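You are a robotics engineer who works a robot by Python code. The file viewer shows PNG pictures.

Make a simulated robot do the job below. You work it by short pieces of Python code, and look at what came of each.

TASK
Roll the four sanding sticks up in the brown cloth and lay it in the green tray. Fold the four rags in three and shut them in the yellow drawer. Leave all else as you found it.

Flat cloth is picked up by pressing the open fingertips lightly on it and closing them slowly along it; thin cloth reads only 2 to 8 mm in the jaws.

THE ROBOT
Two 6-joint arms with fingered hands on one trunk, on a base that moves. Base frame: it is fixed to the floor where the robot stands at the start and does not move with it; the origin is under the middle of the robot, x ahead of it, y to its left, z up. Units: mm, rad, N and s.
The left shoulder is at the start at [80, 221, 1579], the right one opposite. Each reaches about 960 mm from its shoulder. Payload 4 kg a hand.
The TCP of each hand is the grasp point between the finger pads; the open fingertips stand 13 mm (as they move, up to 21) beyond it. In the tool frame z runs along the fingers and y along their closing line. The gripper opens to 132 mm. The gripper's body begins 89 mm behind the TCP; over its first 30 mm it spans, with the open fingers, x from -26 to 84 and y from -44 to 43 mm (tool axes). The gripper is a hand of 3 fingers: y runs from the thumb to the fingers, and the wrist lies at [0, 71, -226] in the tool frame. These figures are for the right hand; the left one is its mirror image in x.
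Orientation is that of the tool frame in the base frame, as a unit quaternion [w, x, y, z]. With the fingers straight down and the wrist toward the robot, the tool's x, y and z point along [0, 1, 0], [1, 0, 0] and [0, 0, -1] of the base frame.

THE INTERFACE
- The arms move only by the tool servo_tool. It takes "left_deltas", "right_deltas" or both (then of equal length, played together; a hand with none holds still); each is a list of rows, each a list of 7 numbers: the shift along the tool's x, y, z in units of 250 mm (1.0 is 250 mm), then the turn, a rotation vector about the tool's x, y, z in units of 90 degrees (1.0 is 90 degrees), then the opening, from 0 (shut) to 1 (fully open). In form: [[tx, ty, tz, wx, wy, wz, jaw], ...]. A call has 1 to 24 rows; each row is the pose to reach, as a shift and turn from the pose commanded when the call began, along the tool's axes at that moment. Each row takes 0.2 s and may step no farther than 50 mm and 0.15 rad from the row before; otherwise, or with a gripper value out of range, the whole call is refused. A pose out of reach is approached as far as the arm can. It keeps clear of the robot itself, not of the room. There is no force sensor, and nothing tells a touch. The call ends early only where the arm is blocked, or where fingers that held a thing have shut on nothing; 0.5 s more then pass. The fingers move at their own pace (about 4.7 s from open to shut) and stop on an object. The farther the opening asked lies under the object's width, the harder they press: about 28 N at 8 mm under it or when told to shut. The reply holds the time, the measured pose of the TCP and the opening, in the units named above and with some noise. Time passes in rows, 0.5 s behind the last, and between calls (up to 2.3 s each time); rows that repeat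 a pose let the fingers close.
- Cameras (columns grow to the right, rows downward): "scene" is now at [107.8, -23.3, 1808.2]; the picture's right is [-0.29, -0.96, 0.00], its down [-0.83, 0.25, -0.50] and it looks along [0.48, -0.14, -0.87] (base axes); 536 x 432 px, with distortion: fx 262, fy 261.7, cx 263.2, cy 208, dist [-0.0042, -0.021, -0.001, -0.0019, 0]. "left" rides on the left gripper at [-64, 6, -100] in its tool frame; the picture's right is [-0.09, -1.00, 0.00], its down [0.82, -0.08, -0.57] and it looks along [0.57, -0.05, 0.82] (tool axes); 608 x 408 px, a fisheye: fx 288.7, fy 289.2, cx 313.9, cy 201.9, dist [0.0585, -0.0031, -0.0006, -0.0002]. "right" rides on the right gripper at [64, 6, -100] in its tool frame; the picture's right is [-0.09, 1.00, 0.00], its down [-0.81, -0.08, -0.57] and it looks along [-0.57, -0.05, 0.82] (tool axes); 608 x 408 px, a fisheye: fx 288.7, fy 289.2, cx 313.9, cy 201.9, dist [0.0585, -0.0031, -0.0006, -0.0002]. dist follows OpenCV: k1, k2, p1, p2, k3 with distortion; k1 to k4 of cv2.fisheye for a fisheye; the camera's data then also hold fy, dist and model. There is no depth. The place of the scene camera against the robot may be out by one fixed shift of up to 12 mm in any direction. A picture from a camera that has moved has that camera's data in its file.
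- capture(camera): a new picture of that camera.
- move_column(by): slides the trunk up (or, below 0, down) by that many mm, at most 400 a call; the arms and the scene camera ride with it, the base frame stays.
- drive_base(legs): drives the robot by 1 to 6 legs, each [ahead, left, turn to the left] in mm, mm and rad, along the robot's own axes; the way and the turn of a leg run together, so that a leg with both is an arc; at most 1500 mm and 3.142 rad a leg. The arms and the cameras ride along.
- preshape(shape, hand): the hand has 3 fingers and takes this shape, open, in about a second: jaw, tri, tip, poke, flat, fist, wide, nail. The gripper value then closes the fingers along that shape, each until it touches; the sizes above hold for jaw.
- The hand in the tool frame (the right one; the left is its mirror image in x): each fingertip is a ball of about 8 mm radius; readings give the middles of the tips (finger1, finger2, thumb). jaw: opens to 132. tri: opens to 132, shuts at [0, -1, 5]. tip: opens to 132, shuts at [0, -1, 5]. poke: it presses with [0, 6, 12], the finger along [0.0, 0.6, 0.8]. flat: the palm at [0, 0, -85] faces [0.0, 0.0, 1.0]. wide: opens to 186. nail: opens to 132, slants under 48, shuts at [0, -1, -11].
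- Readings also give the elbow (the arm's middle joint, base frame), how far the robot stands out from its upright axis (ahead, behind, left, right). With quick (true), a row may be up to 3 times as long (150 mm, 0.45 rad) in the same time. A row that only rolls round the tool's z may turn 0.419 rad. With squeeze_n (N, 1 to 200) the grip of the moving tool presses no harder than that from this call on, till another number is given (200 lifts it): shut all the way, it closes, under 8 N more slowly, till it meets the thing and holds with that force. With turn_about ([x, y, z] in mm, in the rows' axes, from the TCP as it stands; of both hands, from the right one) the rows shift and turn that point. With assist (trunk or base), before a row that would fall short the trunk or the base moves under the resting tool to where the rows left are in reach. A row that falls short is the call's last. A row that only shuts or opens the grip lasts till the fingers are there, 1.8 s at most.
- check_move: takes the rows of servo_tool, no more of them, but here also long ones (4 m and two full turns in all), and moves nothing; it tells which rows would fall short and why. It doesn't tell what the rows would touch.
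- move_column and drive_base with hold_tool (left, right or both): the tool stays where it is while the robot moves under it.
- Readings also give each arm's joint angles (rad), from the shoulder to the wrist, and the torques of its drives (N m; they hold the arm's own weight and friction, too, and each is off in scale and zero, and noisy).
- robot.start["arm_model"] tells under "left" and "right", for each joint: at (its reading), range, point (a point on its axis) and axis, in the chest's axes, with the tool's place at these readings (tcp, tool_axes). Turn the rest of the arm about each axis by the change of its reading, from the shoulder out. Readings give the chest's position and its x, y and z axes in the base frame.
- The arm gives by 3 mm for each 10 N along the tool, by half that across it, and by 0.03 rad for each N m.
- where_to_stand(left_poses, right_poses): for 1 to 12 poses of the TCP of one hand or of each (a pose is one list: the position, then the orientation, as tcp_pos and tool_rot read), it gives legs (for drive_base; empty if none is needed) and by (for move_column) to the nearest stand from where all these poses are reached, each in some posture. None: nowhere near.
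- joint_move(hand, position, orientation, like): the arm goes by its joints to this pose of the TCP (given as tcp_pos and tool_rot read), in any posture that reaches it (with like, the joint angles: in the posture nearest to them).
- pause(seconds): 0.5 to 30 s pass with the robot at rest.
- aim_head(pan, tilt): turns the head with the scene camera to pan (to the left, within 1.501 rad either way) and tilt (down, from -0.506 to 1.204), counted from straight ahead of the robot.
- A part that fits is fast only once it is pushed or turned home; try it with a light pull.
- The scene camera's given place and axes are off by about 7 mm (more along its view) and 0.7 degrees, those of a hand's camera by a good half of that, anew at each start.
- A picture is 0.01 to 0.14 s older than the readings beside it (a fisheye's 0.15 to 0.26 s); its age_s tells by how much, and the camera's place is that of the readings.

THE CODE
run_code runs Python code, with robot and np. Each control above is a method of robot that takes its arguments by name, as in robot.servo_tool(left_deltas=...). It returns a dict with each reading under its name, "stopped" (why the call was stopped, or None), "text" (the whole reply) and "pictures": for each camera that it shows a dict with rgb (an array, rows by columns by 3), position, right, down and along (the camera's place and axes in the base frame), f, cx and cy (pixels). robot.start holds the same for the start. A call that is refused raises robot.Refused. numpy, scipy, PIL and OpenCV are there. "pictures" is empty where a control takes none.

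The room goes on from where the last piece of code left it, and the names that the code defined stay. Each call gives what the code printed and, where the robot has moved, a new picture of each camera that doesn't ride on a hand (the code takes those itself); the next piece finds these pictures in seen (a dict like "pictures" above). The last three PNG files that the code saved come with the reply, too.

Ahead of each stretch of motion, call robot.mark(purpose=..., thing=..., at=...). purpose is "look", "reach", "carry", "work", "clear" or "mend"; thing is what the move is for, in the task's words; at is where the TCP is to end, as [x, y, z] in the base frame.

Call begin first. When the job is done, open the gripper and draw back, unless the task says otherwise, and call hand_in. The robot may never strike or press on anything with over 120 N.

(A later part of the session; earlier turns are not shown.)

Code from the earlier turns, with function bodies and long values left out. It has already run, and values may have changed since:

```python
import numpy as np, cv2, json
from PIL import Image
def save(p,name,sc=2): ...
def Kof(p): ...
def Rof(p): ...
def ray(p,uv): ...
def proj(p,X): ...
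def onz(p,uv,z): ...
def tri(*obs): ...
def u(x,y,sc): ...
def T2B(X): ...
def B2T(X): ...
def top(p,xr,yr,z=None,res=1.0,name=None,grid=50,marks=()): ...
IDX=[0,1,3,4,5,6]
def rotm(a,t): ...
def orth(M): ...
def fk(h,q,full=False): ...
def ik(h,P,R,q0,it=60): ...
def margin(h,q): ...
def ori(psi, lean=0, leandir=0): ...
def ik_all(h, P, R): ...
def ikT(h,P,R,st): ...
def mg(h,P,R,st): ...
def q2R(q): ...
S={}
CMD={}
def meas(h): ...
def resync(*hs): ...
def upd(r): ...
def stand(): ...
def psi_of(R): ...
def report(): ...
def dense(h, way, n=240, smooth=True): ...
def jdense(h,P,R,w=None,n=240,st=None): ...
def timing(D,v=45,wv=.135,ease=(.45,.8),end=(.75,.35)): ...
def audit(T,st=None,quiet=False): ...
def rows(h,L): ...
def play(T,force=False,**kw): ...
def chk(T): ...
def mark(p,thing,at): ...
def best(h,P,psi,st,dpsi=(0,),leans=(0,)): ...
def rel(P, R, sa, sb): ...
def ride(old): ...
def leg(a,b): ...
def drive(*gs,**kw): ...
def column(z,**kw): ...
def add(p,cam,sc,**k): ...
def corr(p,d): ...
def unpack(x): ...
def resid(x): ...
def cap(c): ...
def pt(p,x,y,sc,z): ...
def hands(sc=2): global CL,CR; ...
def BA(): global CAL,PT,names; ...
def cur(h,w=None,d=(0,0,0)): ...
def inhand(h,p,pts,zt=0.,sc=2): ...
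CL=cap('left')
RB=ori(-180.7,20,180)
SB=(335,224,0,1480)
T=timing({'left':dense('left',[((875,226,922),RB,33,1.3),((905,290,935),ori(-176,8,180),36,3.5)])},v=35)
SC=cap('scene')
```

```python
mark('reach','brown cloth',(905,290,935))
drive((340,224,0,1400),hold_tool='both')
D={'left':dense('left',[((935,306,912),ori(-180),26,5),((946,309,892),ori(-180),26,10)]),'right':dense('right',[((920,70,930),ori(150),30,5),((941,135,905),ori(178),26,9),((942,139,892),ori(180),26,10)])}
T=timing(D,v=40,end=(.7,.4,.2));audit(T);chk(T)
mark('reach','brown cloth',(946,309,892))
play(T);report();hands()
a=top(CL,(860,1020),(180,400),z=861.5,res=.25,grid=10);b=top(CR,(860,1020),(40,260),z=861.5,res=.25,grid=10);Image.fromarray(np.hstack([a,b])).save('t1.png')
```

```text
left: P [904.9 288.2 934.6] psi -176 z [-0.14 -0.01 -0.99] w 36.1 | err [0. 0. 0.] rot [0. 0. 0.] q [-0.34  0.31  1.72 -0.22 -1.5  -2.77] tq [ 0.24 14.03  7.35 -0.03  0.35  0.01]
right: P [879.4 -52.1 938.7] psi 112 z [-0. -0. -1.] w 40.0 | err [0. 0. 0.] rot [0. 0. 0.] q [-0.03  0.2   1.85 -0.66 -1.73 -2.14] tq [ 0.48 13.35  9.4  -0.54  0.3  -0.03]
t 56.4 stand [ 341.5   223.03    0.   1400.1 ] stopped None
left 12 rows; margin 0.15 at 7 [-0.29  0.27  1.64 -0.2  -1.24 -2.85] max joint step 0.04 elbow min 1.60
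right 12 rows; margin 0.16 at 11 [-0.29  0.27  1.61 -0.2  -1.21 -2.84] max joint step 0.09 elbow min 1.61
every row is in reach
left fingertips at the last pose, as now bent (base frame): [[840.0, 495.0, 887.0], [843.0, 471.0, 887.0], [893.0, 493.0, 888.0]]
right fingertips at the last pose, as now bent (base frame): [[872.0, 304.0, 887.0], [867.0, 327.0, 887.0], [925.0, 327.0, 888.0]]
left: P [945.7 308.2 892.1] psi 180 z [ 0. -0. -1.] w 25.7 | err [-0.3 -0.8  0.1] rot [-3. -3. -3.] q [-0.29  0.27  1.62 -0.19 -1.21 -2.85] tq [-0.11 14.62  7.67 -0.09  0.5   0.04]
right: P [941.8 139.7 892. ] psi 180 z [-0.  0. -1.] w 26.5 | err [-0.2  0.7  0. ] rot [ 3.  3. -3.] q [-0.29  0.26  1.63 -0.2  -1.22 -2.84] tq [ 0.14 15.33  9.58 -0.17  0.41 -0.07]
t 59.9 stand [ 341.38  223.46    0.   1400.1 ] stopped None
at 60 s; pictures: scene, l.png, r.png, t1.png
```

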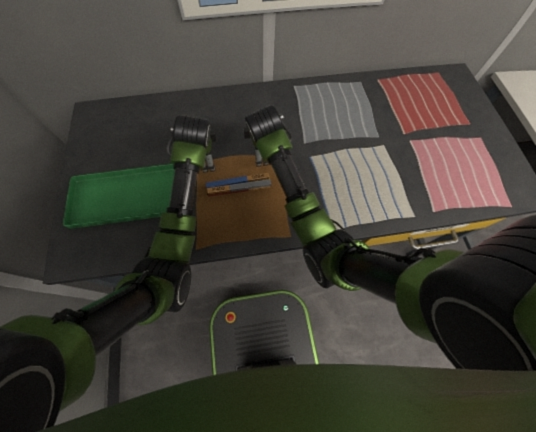

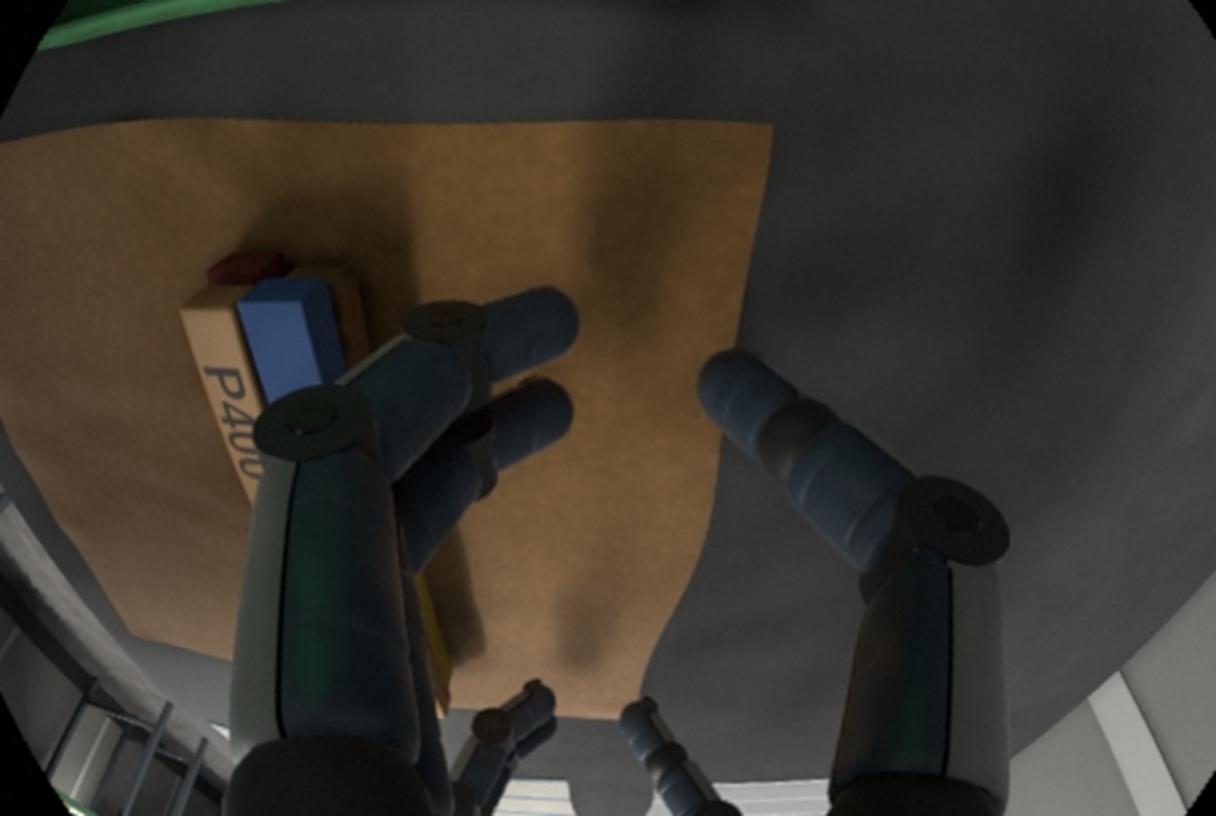

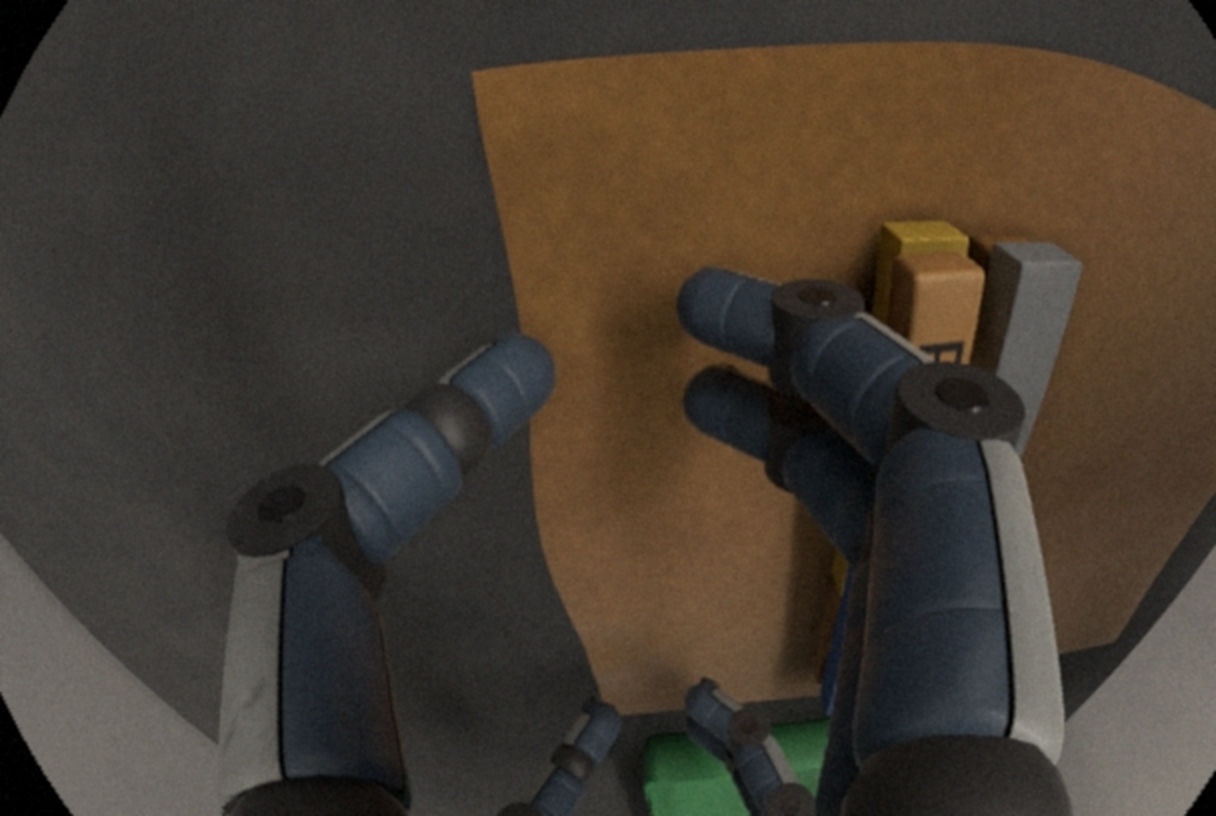

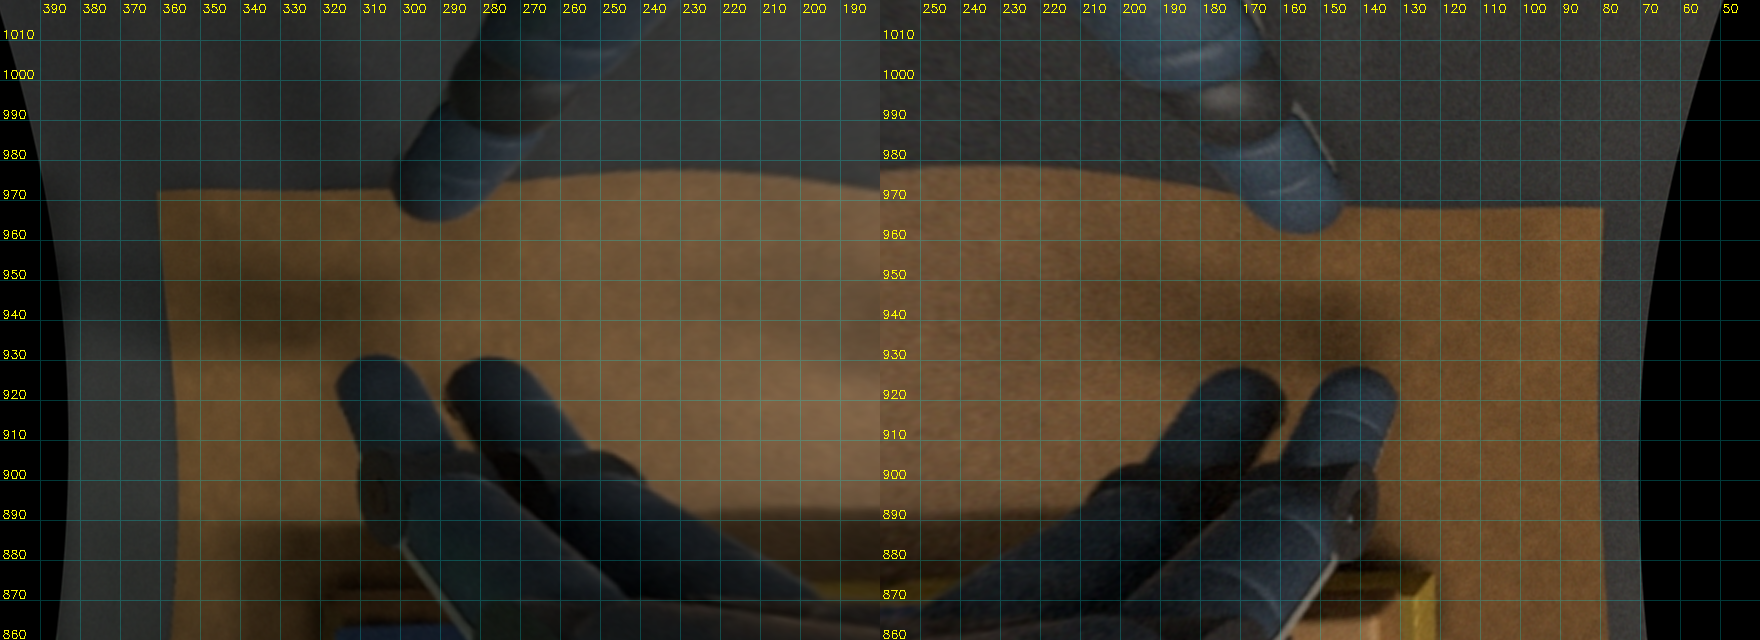

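```python
R180=ori(180,1.2,180)
def both(f): 
    return {h:f(h) for h in('left','right')}
def pinch_rows(h,z,w0,shift,step=3.4):
    P,R,_=CMD[h];P=np.array([P[0],P[1],z]);n=int(w0//step)
    return [(P+np.array(shift,float)*(i+1)/n,R,w0*(1-(i+1)/n)) for i in range(n)]
mark('reach','brown cloth',(946,309,873.5))
T=timing(both(lambda h:dense(h,[((CMD[h][0][0],CMD[h][0][1],873.5),R180,26)])),v=8,end=(.6,.3))
play(T);report();print(S['left_fingertips'],S['right_fingertips'])
T=both(lambda h:pinch_rows(h,873.5,26,(-12,0,0)))
for h in T:T[h].append(T[h][-1])
play(T,squeeze_n=25);report();print(S['left_fingertips'],S['right_fingertips']);hands()
```

```text
left: P [946.2 308.4 875.1] psi 180 z [-0.01 -0.   -1.  ] w 26.0 | err [ 0.2 -0.6  1.6] rot [-1. -7. -3.] q [-0.29  0.27  1.56 -0.19 -1.18 -2.85] tq [ 0.34 14.02  6.76 -0.03  0.46  0.01]
right: P [942.1 139.5 875. ] psi 180 z [-0.02 -0.   -1.  ] w 27.0 | err [0.1 0.5 1.5] rot [-2. -2. -3.] q [-0.29  0.27  1.57 -0.2  -1.19 -2.83] tq [-0.14 14.07  7.94  0.02  0.4   0.03]
t 61.4 stand [ 340.85  223.36    0.   1400.2 ] stopped None
[[-11.4, 21.4, 4.9], [10.6, 21.5, 4.9], [-0.6, -22.2, 4.3]] [[11.2, 20.6, 5.3], [-12.4, 21.3, 5.0], [0.0, -21.3, 4.6]]
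left: P [933.5 308.4 875.9] psi 180 z [-0.01 -0.   -1.  ] w 0.0 | err [-0.5 -0.6  2.4] rot [-1. -7. -3.] q [-0.29  0.24  1.61 -0.2  -1.19 -2.84] tq [ 0.61 11.82  5.64  0.1   0.28 -0.05]
right: P [929.4 139.3 875.4] psi 180 z [-0.02 -0.   -1.  ] w 0.0 | err [-0.6  0.3  1.9] rot [-2.  1. -3.] q [-0.3   0.24  1.61 -0.2  -1.2  -2.83] tq [ 0.01 13.56  8.79 -0.06  0.36  0.04]
t 63.7 stand [ 340.15  223.4     0.   1400.2 ] stopped None
[[-11.8, 4.0, 5.7], [11.9, 4.6, 6.3], [-0.2, -5.1, 4.9]] [[12.2, 3.6, 6.7], [-11.6, 3.7, 5.9], [-0.5, -4.2, 3.9]]
at 65 s; pictures: scene, l.png, r.png
```

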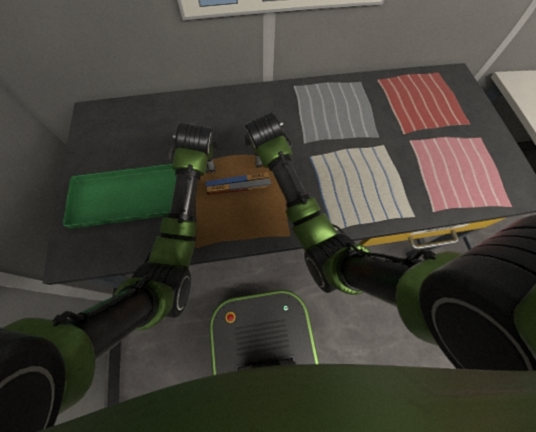

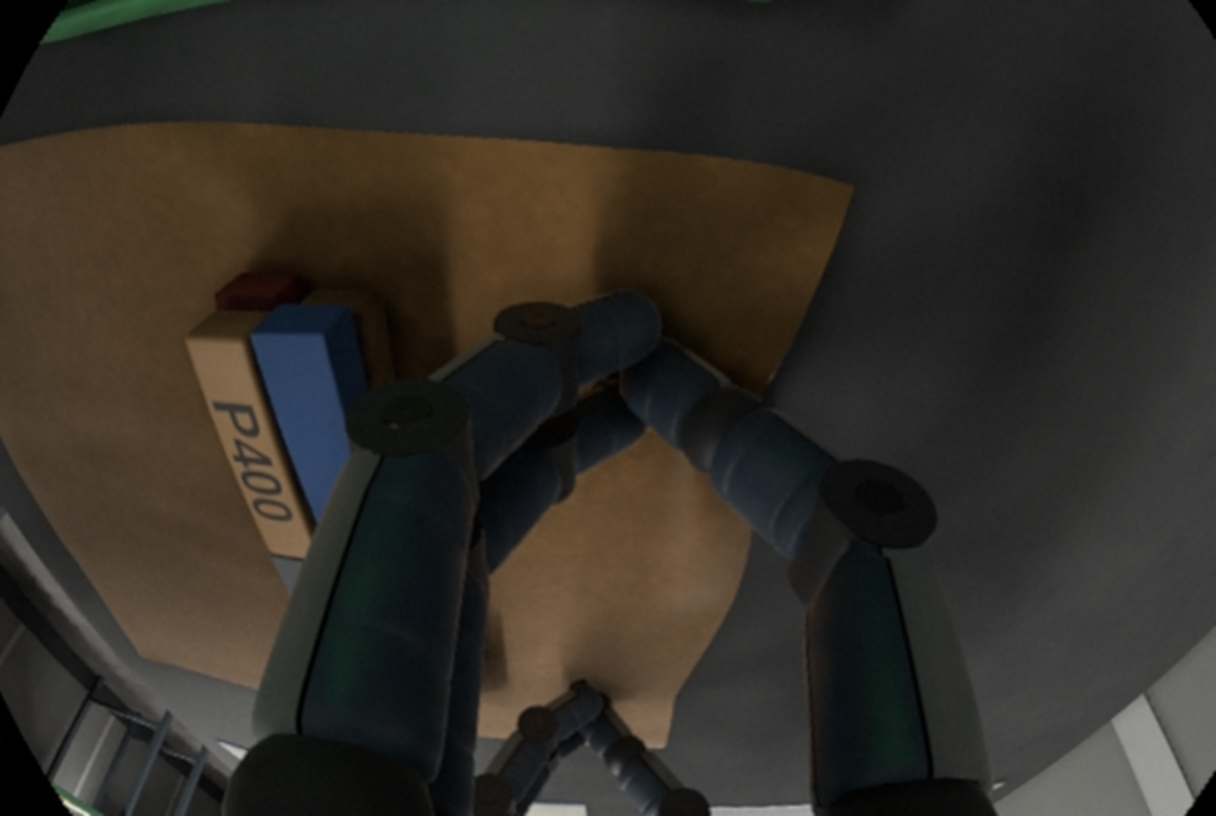

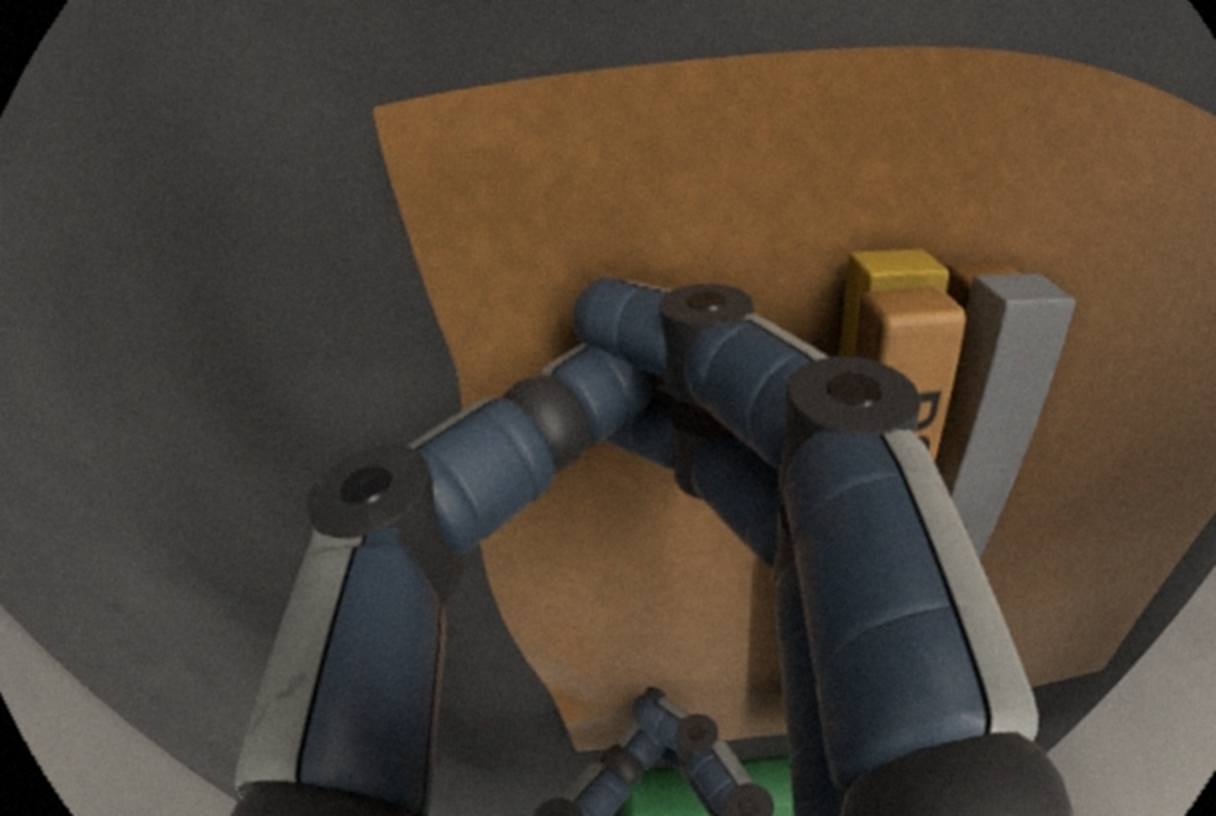

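```python
a=top(CL,(860,1020),(180,400),z=861.5,res=.25,grid=10);b=top(CR,(860,1020),(40,260),z=861.5,res=.25,grid=10);Image.fromarray(np.hstack([a,b])).save('t1.png')
Image.fromarray(np.hstack([cv2.resize(CL['rgb'][300:408,240:380],None,fx=6,fy=6,interpolation=cv2.INTER_CUBIC),cv2.resize(CR['rgb'][300:408,250:390],None,fx=6,fy=6,interpolation=cv2.INTER_CUBIC)])).save('c.png')
```

```text
at 65 s; pictures: t1.png, c.png
```

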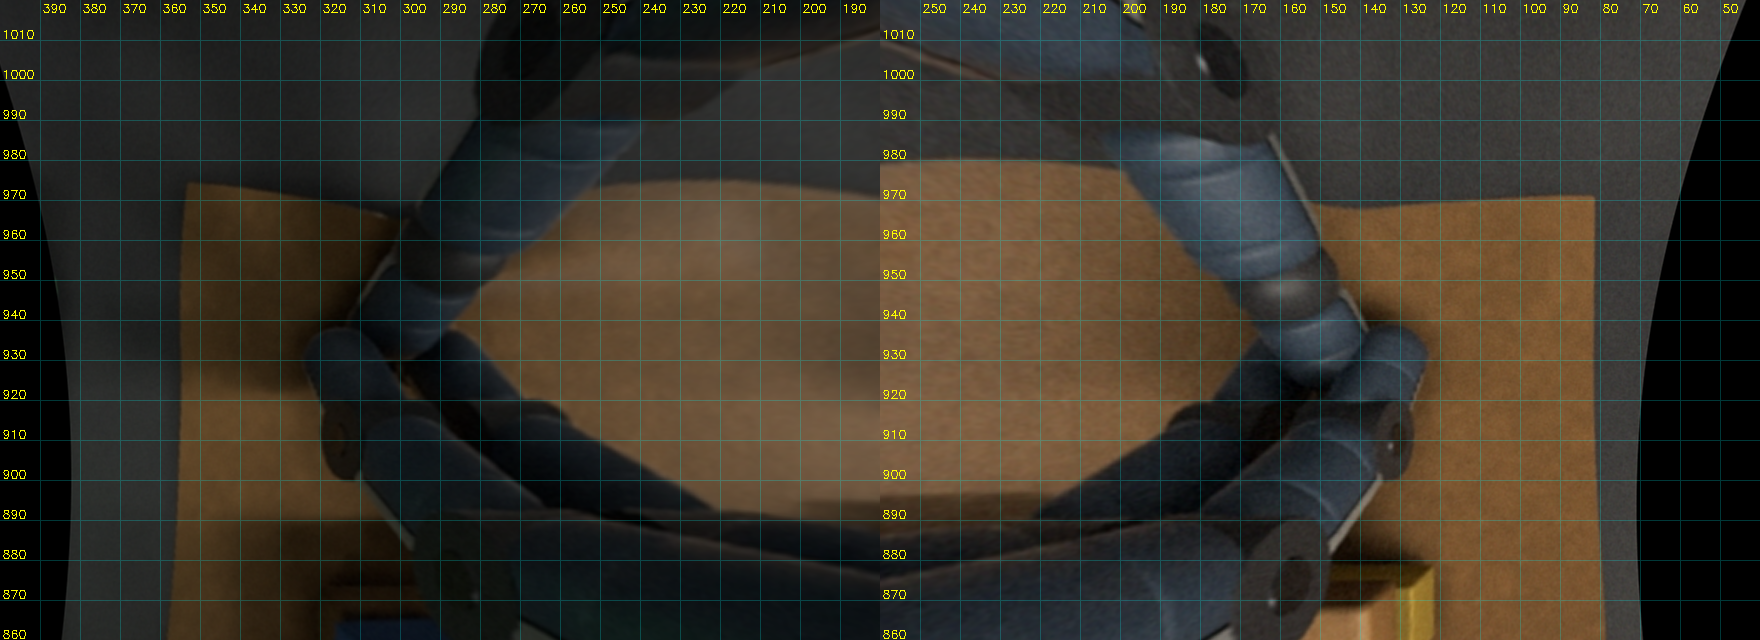

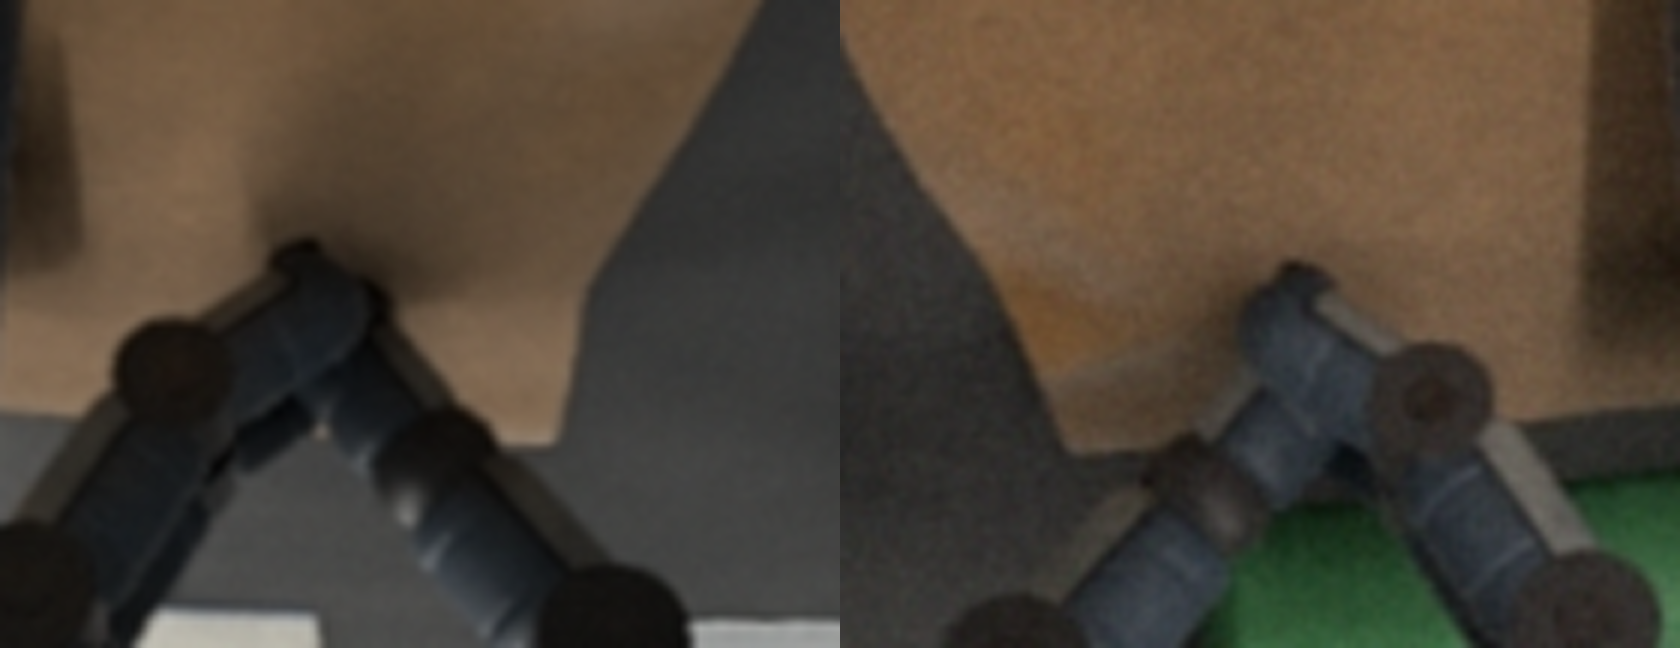

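```python
R180=ori(180,3,180)
mark('mend','brown cloth',(936,312,884))
T={}
for h,x,y in(('left',936,313),('right',932,135)):
    P=CMD[h][0];T[h]=[(P+[0,0,7],CMD[h][1],0)]+[(np.array([P[0]+(x-P[0])*f,P[1]+(y-P[1])*f,884]),R180,46) for f in(.5,1)]+[(np.array([x,y,884.]),R180,46)]
play(T);report();print(S['left_fingertips'],S['right_fingertips']);hands()
a=top(CL,(860,1020),(180,400),z=861.5,res=.25,grid=10);b=top(CR,(860,1020),(40,260),z=861.5,res=.25,grid=10);Image.fromarray(np.hstack([a,b])).save('t1.png')
```

```text
left: P [935.5 312.7 884.1] psi 180 z [-0.05  0.   -1.  ] w 45.2 | err [-0.5 -0.3  0.1] rot [ 3. -3. -3.] q [-0.28  0.27  1.6  -0.18 -1.25 -2.86] tq [ 0.45 14.96  7.39 -0.04  0.41  0.  ]
right: P [931.6 135.2 884.1] psi 180 z [-0.05  0.   -1.  ] w 45.2 | err [-0.4  0.2  0.1] rot [ 2. -4. -3.] q [-0.28  0.26  1.62 -0.18 -1.25 -2.85] tq [-0.02 15.98  9.77 -0.21  0.44  0.02]
t 66.2 stand [ 341.29  223.48    0.   1400.1 ] stopped None
[[-12.4, 31.2, 4.2], [12.1, 31.5, 4.4], [-0.6, -30.7, 4.2]] [[11.8, 31.2, 4.3], [-12.0, 31.4, 5.5], [-0.2, -32.6, 3.9]]
at 66 s; pictures: scene, l.png, r.png, t1.png
```

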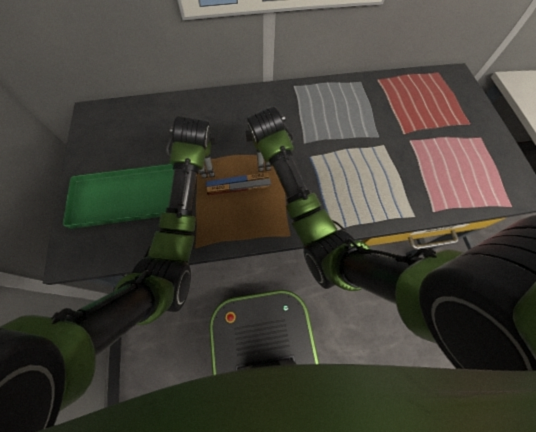

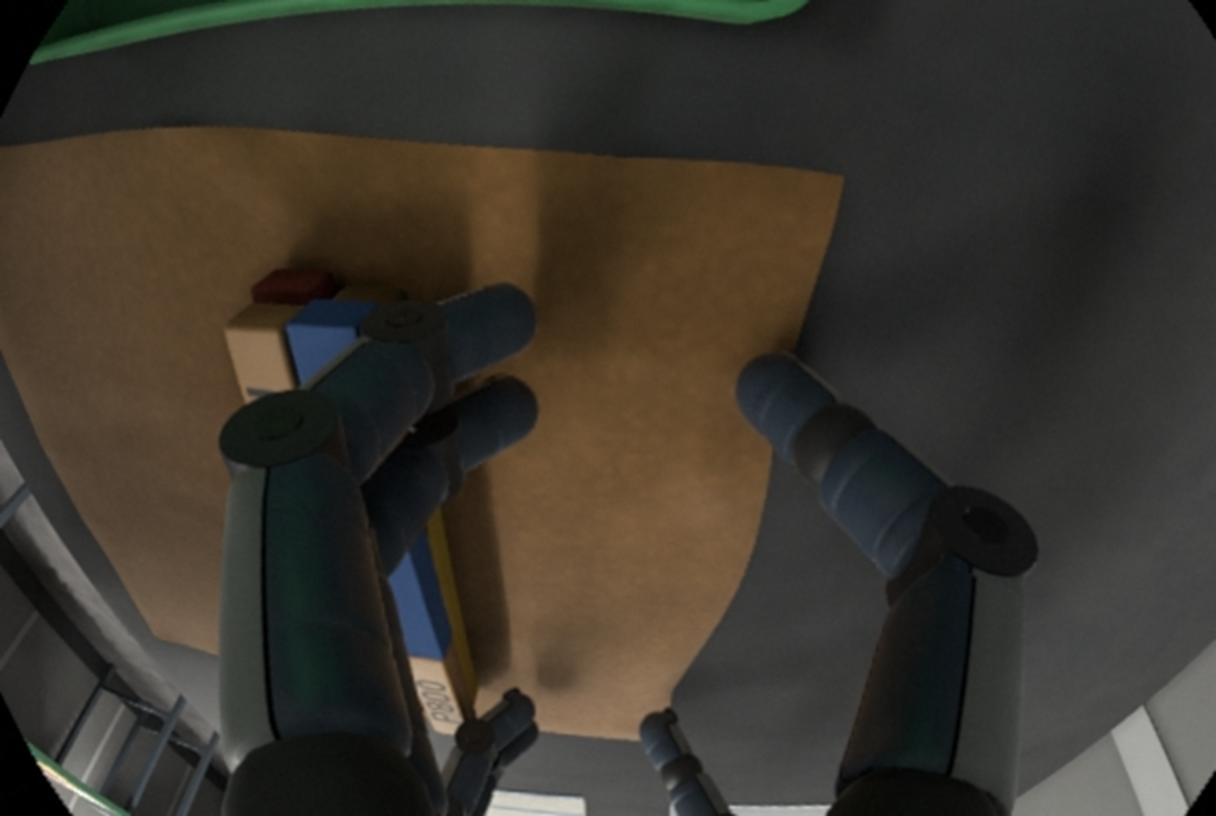

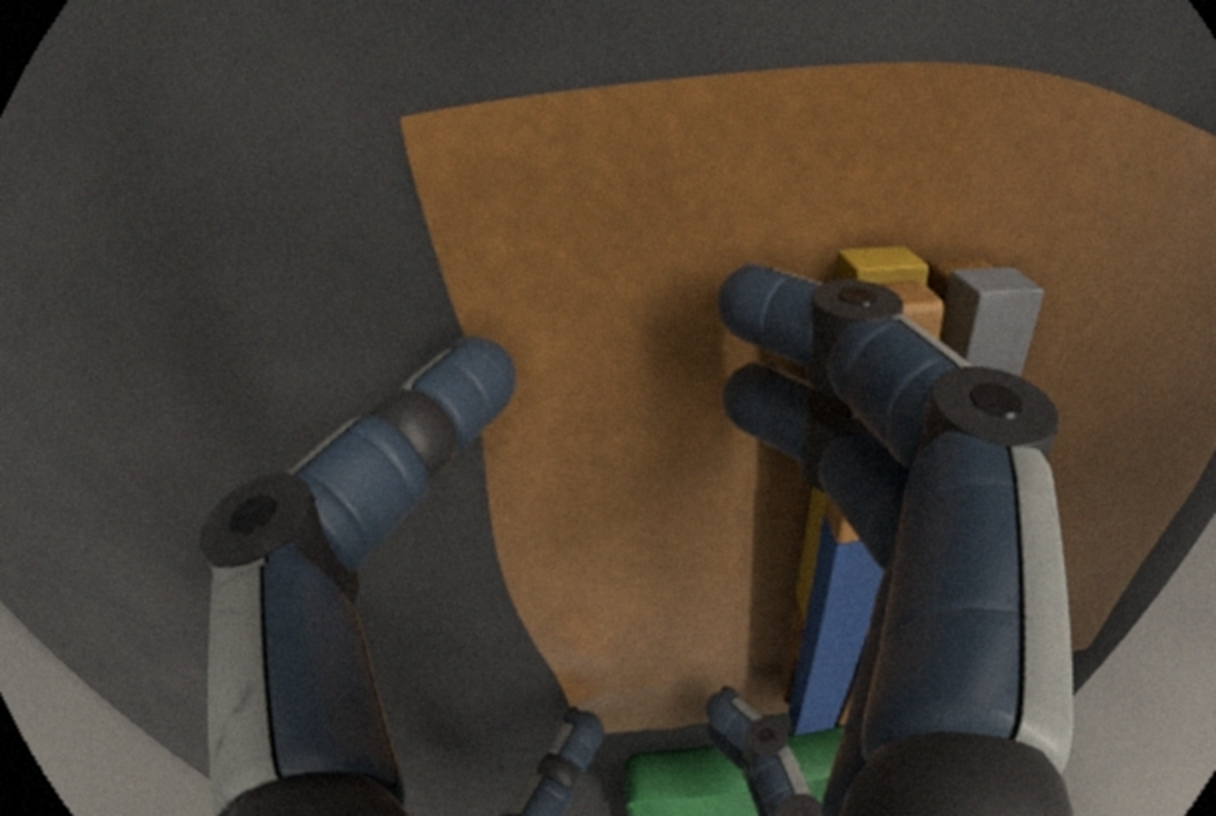

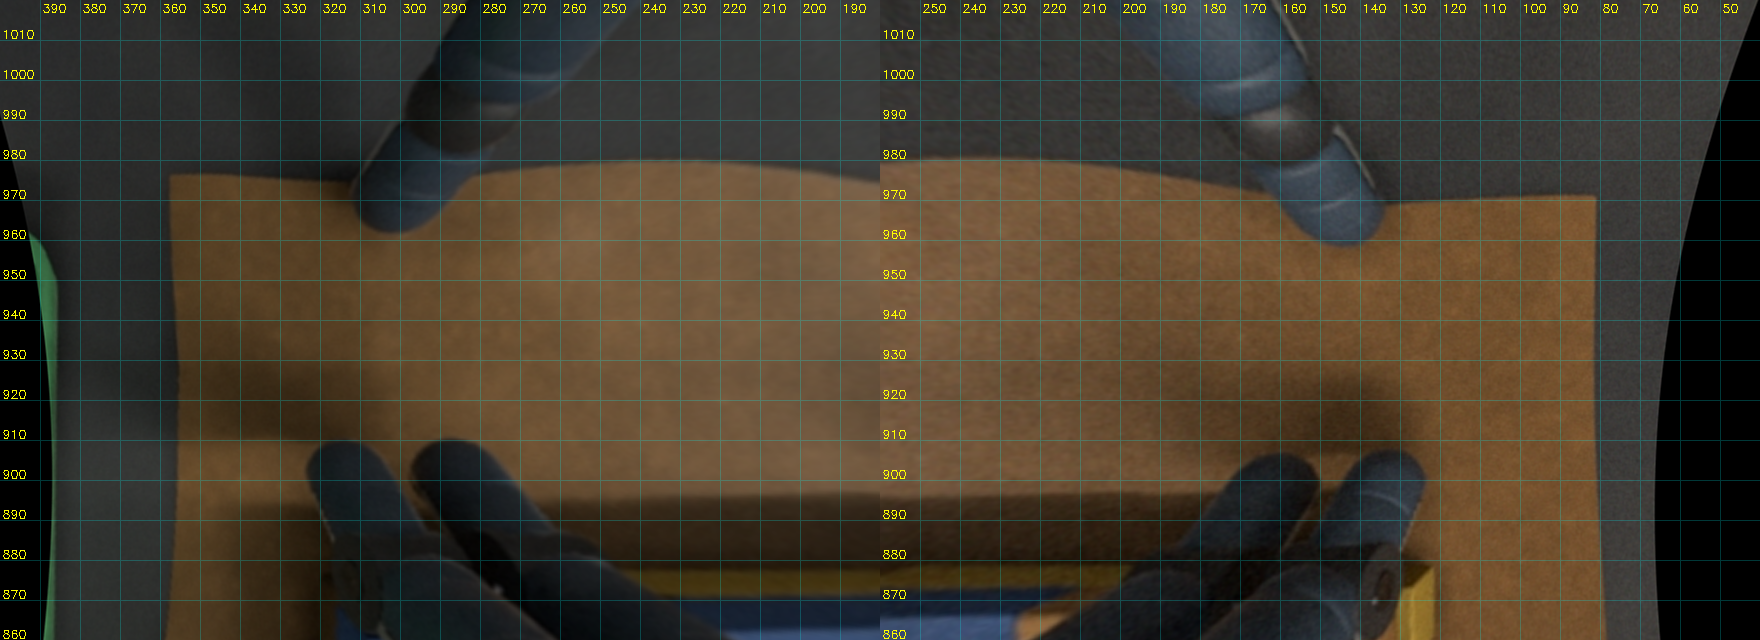

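```python
mark('reach','brown cloth',(936,313,871.5))
def close_rows(h,z,w0,w1,shift,step=3.3,P=None,R=None):
    P=np.array(CMD[h][0] if P is None else P,float);P[2]=z;R=CMD[h][1] if R is None else R;n=int((w0-w1)//step)
    return [(P+np.array(shift,float)*(i+1)/n,R,w0+(w1-w0)*(i+1)/n) for i in range(n)]
T=timing(both(lambda h:dense(h,[((CMD[h][0][0],CMD[h][0][1],871.5),R180,46)])),v=7,end=(.6,.3))
for h in T:T[h]+=close_rows(h,871.5,46,26,(-8,0,0))
play(T);report();print(S['left_fingertips'],S['right_fingertips']);hands()
```

```text
left: P [928.5 311.9 875. ] psi 180 z [-0.04  0.   -1.  ] w 25.5 | err [ 0.5 -1.1  3.5] rot [ 3. -9. -2.] q [-0.29  0.25  1.61 -0.18 -1.22 -2.85] tq [ 0.15 10.45  5.15  0.1   0.11 -0.02]
right: P [923.8 135.2 873.8] psi 180 z [-0.05  0.   -1.  ] w 23.7 | err [-0.2  0.2  2.3] rot [ 2. -7. -2.] q [-0.29  0.24  1.62 -0.19 -1.23 -2.84] tq [-0.19 11.98  7.21 -0.16  0.16  0.04]
t 68.8 stand [ 340.03  223.32    0.   1400.2 ] stopped None
[[-12.4, 20.0, 4.9], [12.3, 19.9, 5.7], [-0.4, -19.1, 3.0]] [[12.2, 18.0, 3.4], [-11.5, 18.5, 4.6], [0.1, -16.2, 2.1]]
at 69 s; pictures: scene, l.png, r.png
```

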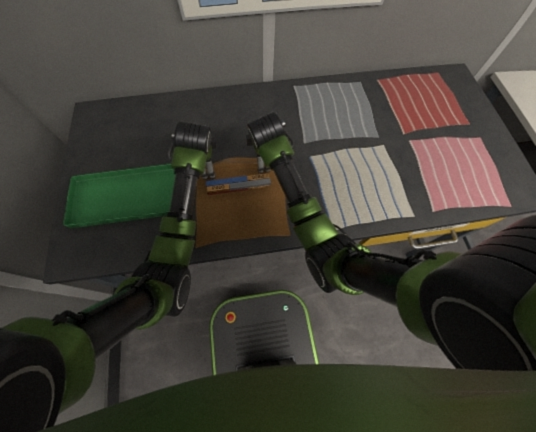

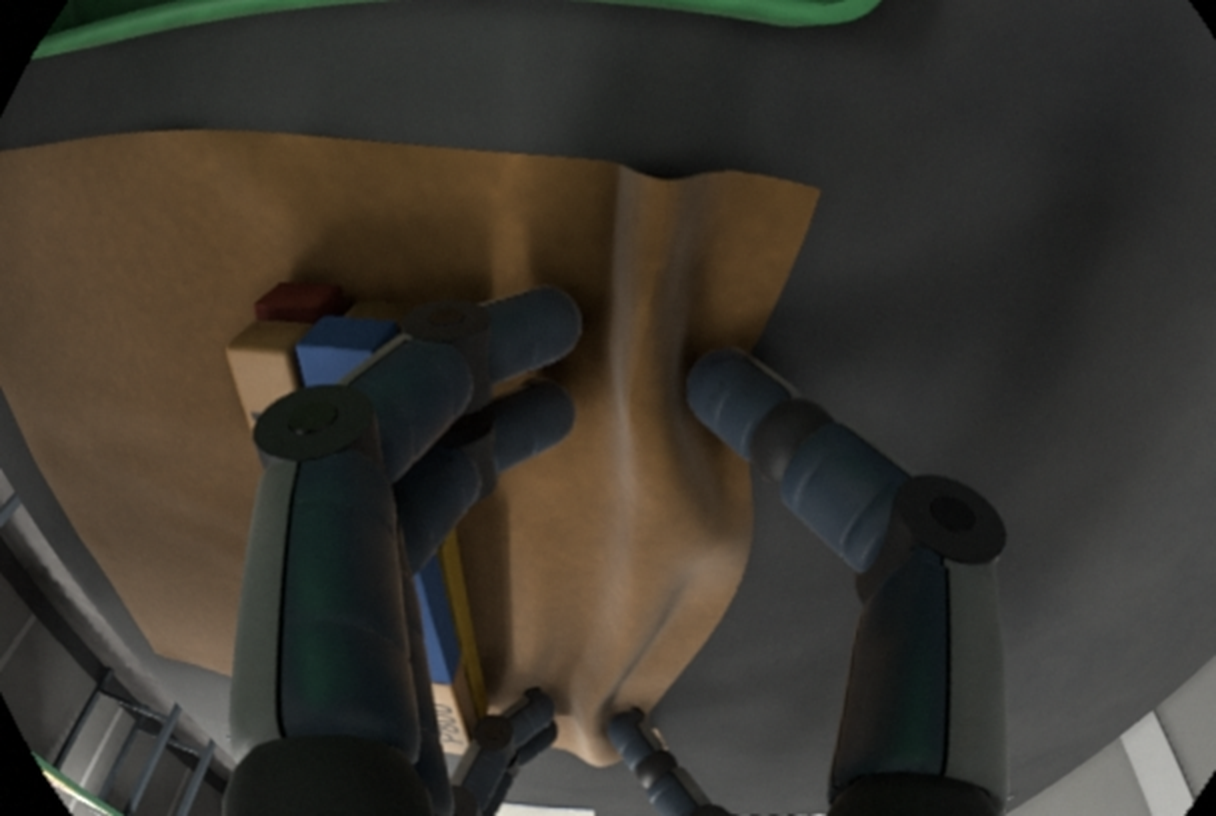

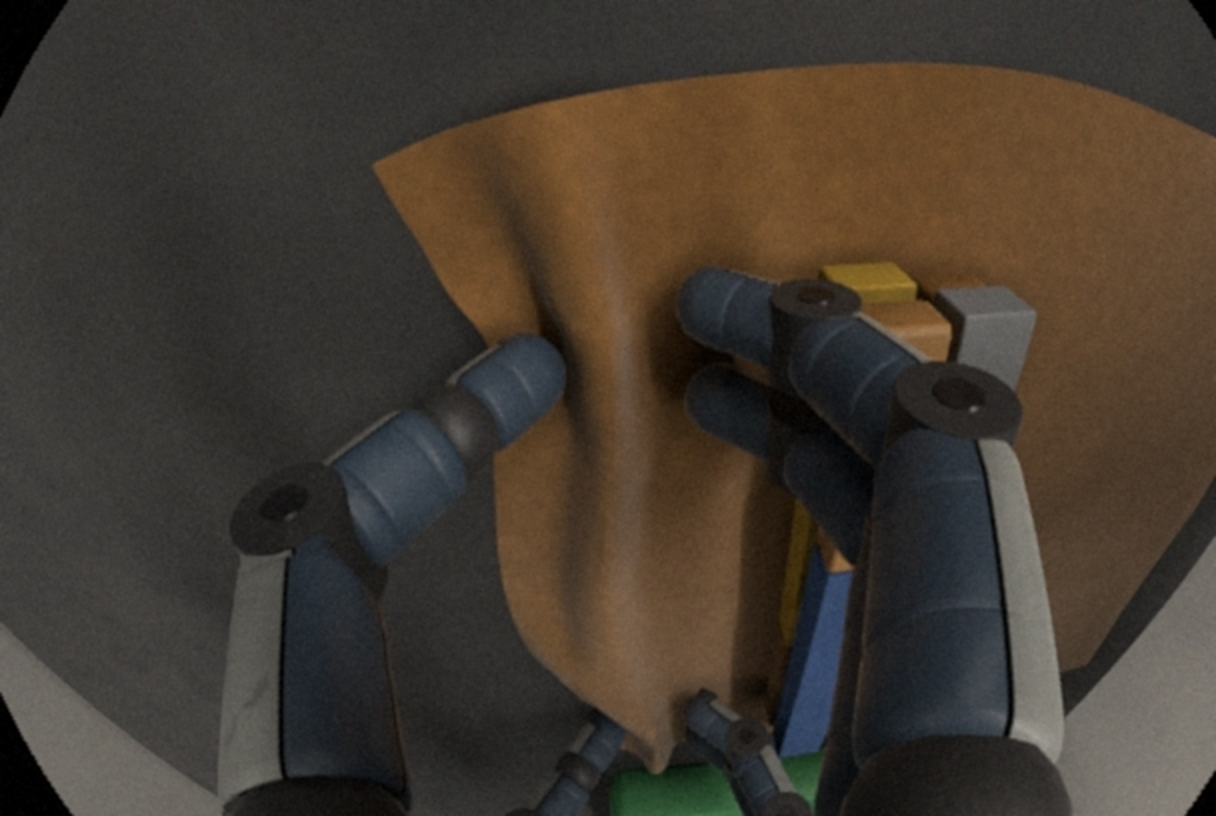

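```python
T=both(lambda h:close_rows(h,872,26,0,(-8,0,0)))
for h in T:T[h].append(T[h][-1])
play(T);report();print(S['left_fingertips'],S['right_fingertips']);hands()
```

```text
left: P [919.1 312.3 872.6] psi 180 z [-0.05  0.   -1.  ] w 8.3 | err [-0.9 -0.7  0.6] rot [ 3. -3. -3.] q [-0.29  0.23  1.63 -0.19 -1.23 -2.85] tq [ 1.1  13.47  6.73 -0.26  0.37 -0.1 ]
right: P [916.  135.6 875.3] psi 180 z [-0.05  0.   -1.  ] w 0.0 | err [0.  0.6 3.3] rot [ 2. -7. -2.] q [-0.29  0.22  1.65 -0.19 -1.24 -2.84] tq [ 1.2  11.82  6.58 -0.26  0.22 -0.13]
t 71.5 stand [ 339.85  223.46    0.   1400.1 ] stopped None
[[-11.5, 5.3, 1.5], [12.4, 5.8, 2.0], [-0.1, -5.1, 0.3]] [[12.9, 2.5, 5.9], [-12.1, 4.4, 6.3], [0.1, -8.5, 4.5]]
at 73 s; pictures: scene, l.png, r.png
```

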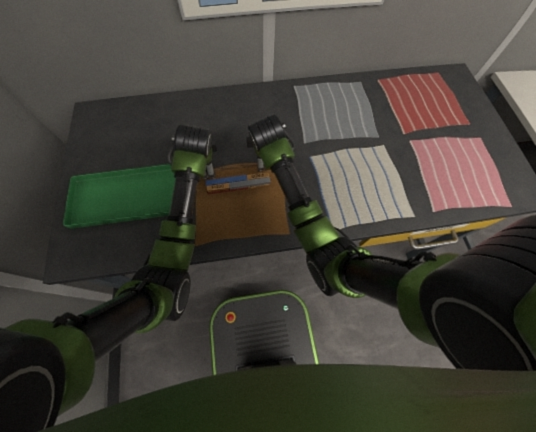

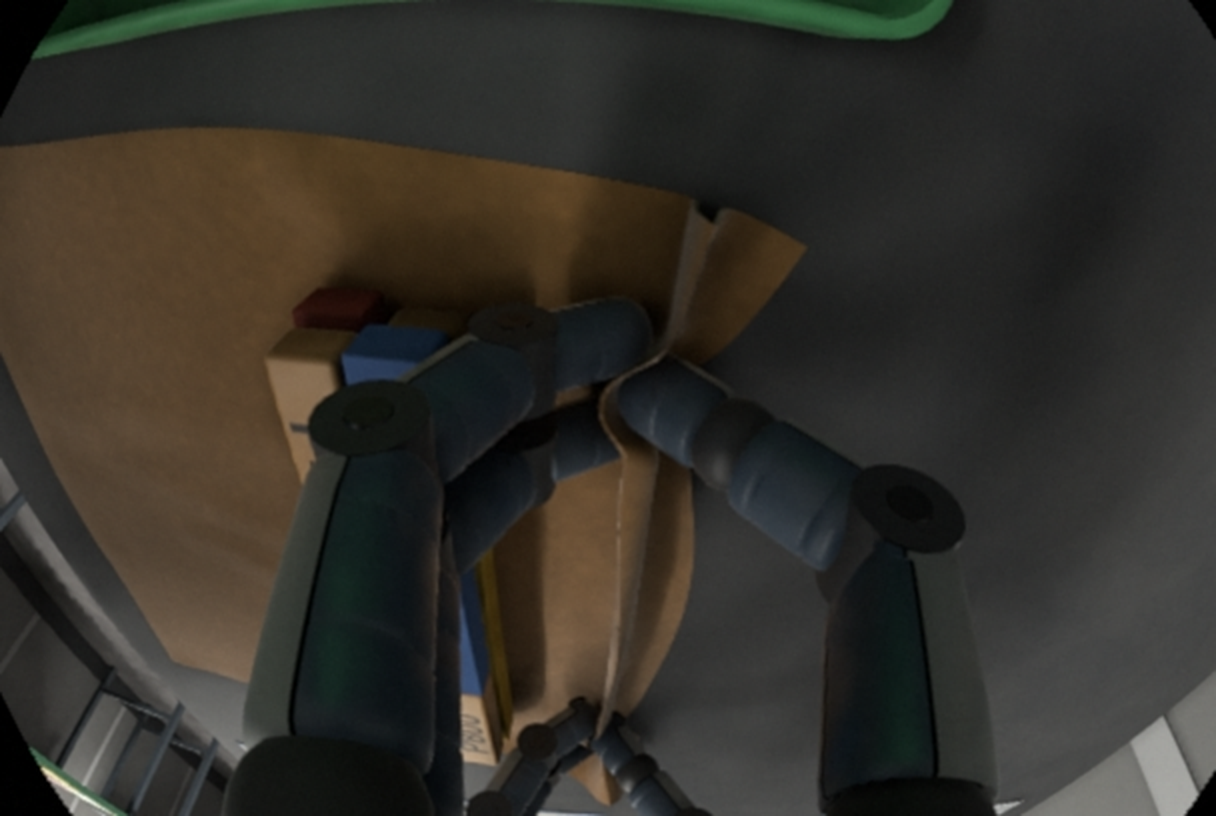

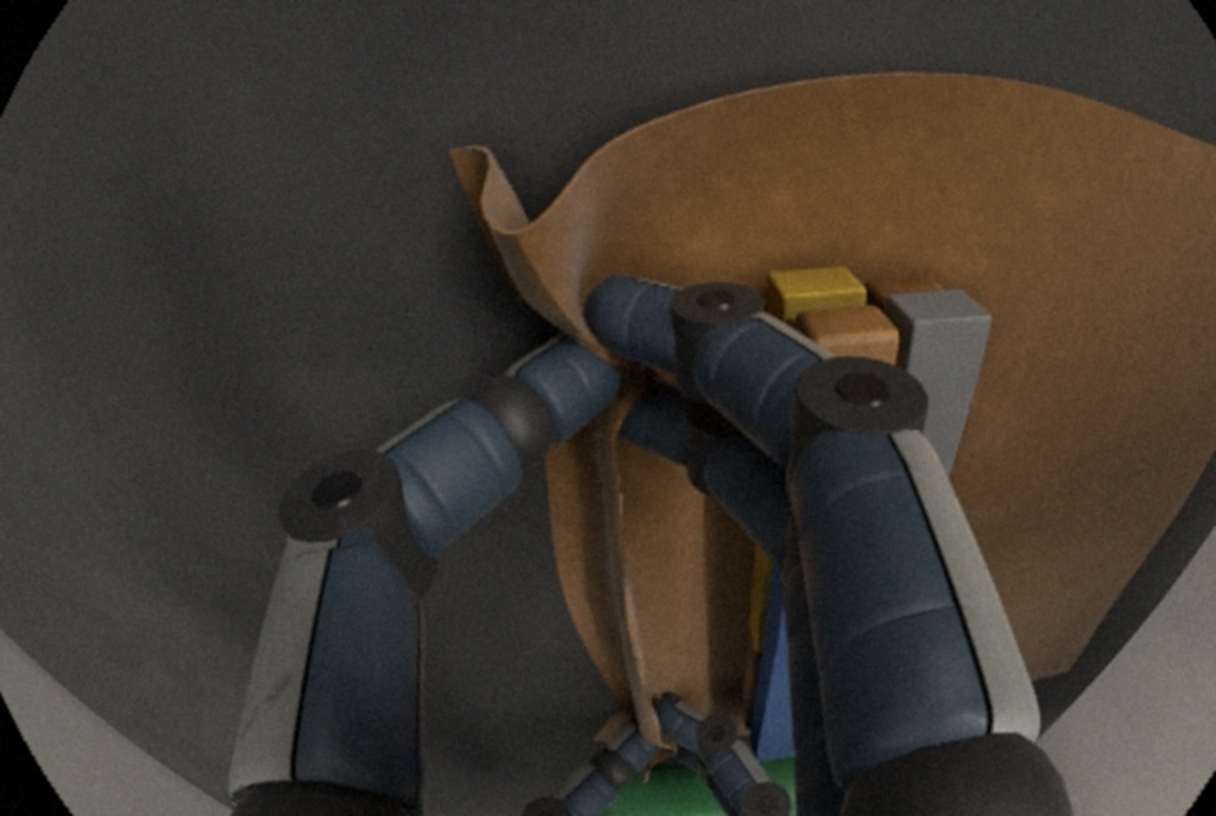

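```python
print('right end: yellow',pt(CR,768,285,2,875.5),pt(CR,866,283,2,875.5),'blue',pt(CR,797,337,2,888.5),pt(CR,897,335,2,888.5),'grey',pt(CR,900,322,2,888.5),pt(CR,990,315,2,888.5))
print('left end: blue',pt(CL,343,355,2,888.5),'grey',pt(CL,268,358,2,888.5),'red',pt(CL,294,315,2,875.5))
SC=cap('scene');top(SC,(640,1020),(40,400),z=861.5,res=.35,name='t1.png',grid=20);
```

```text
right end: yellow [886.8 118.9 875.5] [866.62 120.03 875.5 ] blue [884.78 123.28 888.5 ] [865.26 124.72 888.5 ] grey [865.06 122.06 888.5 ] [845.35 122.03 888.5 ]
left end: blue [862.75 323.46 888.5 ] grey [844.59 321.25 888.5 ] red [844.03 324.35 875.5 ]
at 74 s; pictures: t1.png
```

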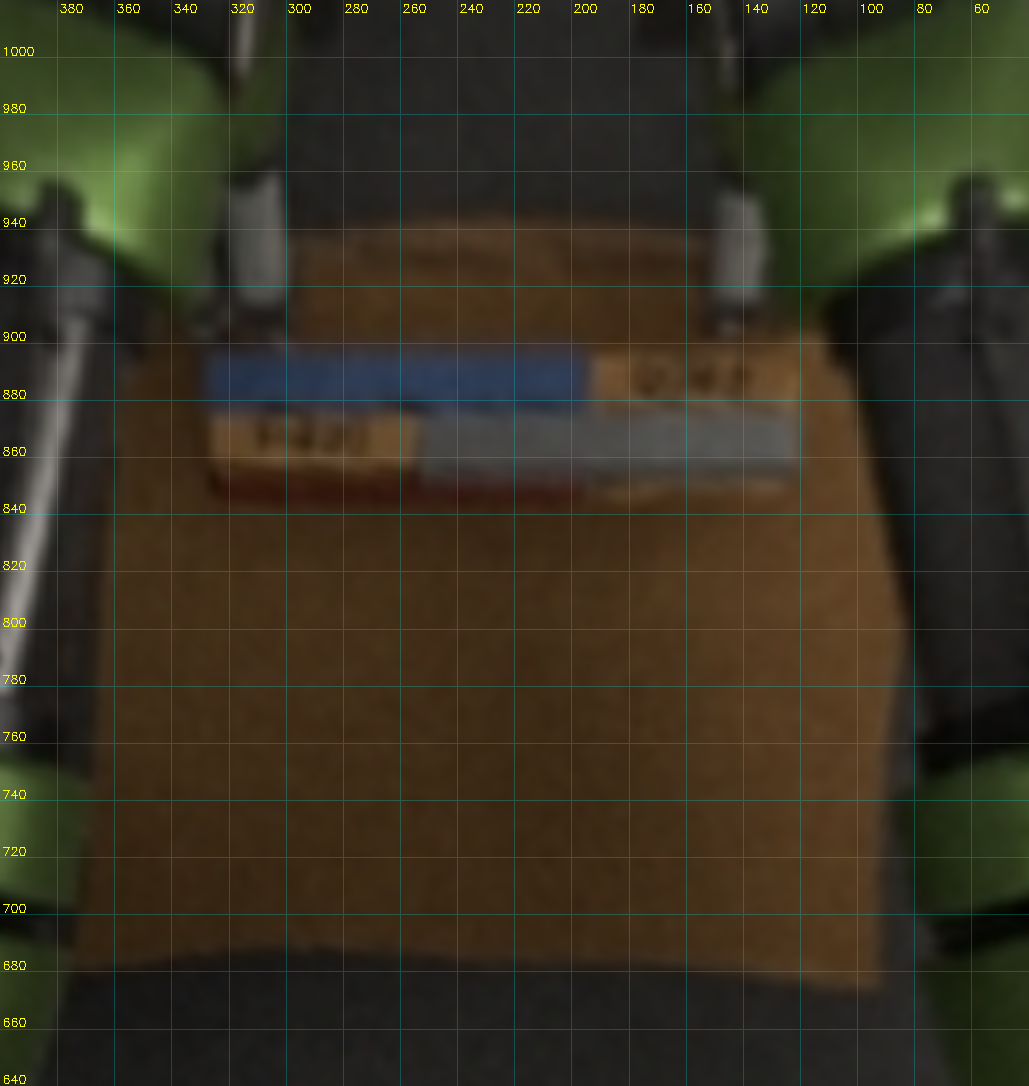

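```python
for c in((807,247),(727,208),(693,198),(693,520),(660,660)):print(c,pt(CL,*c,2,861.5))
print(tri((CL,u(610,803,2)),(CR,u(517,233,2))))
print('right corner',pt(CR,450,150,2,861.5))
save(CL['rgb'][70:260,270:440],'c.png',6);save(CR['rgb'][50:240,200:370],'c2.png',6)
```

```text
(807, 247) [951.83 343.46 861.5 ]
(727, 208) [933.87 349.35 861.5 ]
(693, 198) [926.85 350.56 861.5 ]
(693, 520) [939.76 262.19 861.5 ]
(660, 660) [939.9  184.74 861.5 ]
(array([891.02, 278.94, 891.9 ]), [0.22042923418893165, 0.22042923418894364])
right corner [944.22  89.26 861.5 ]
at 74 s; pictures: c.png, c2.png
```

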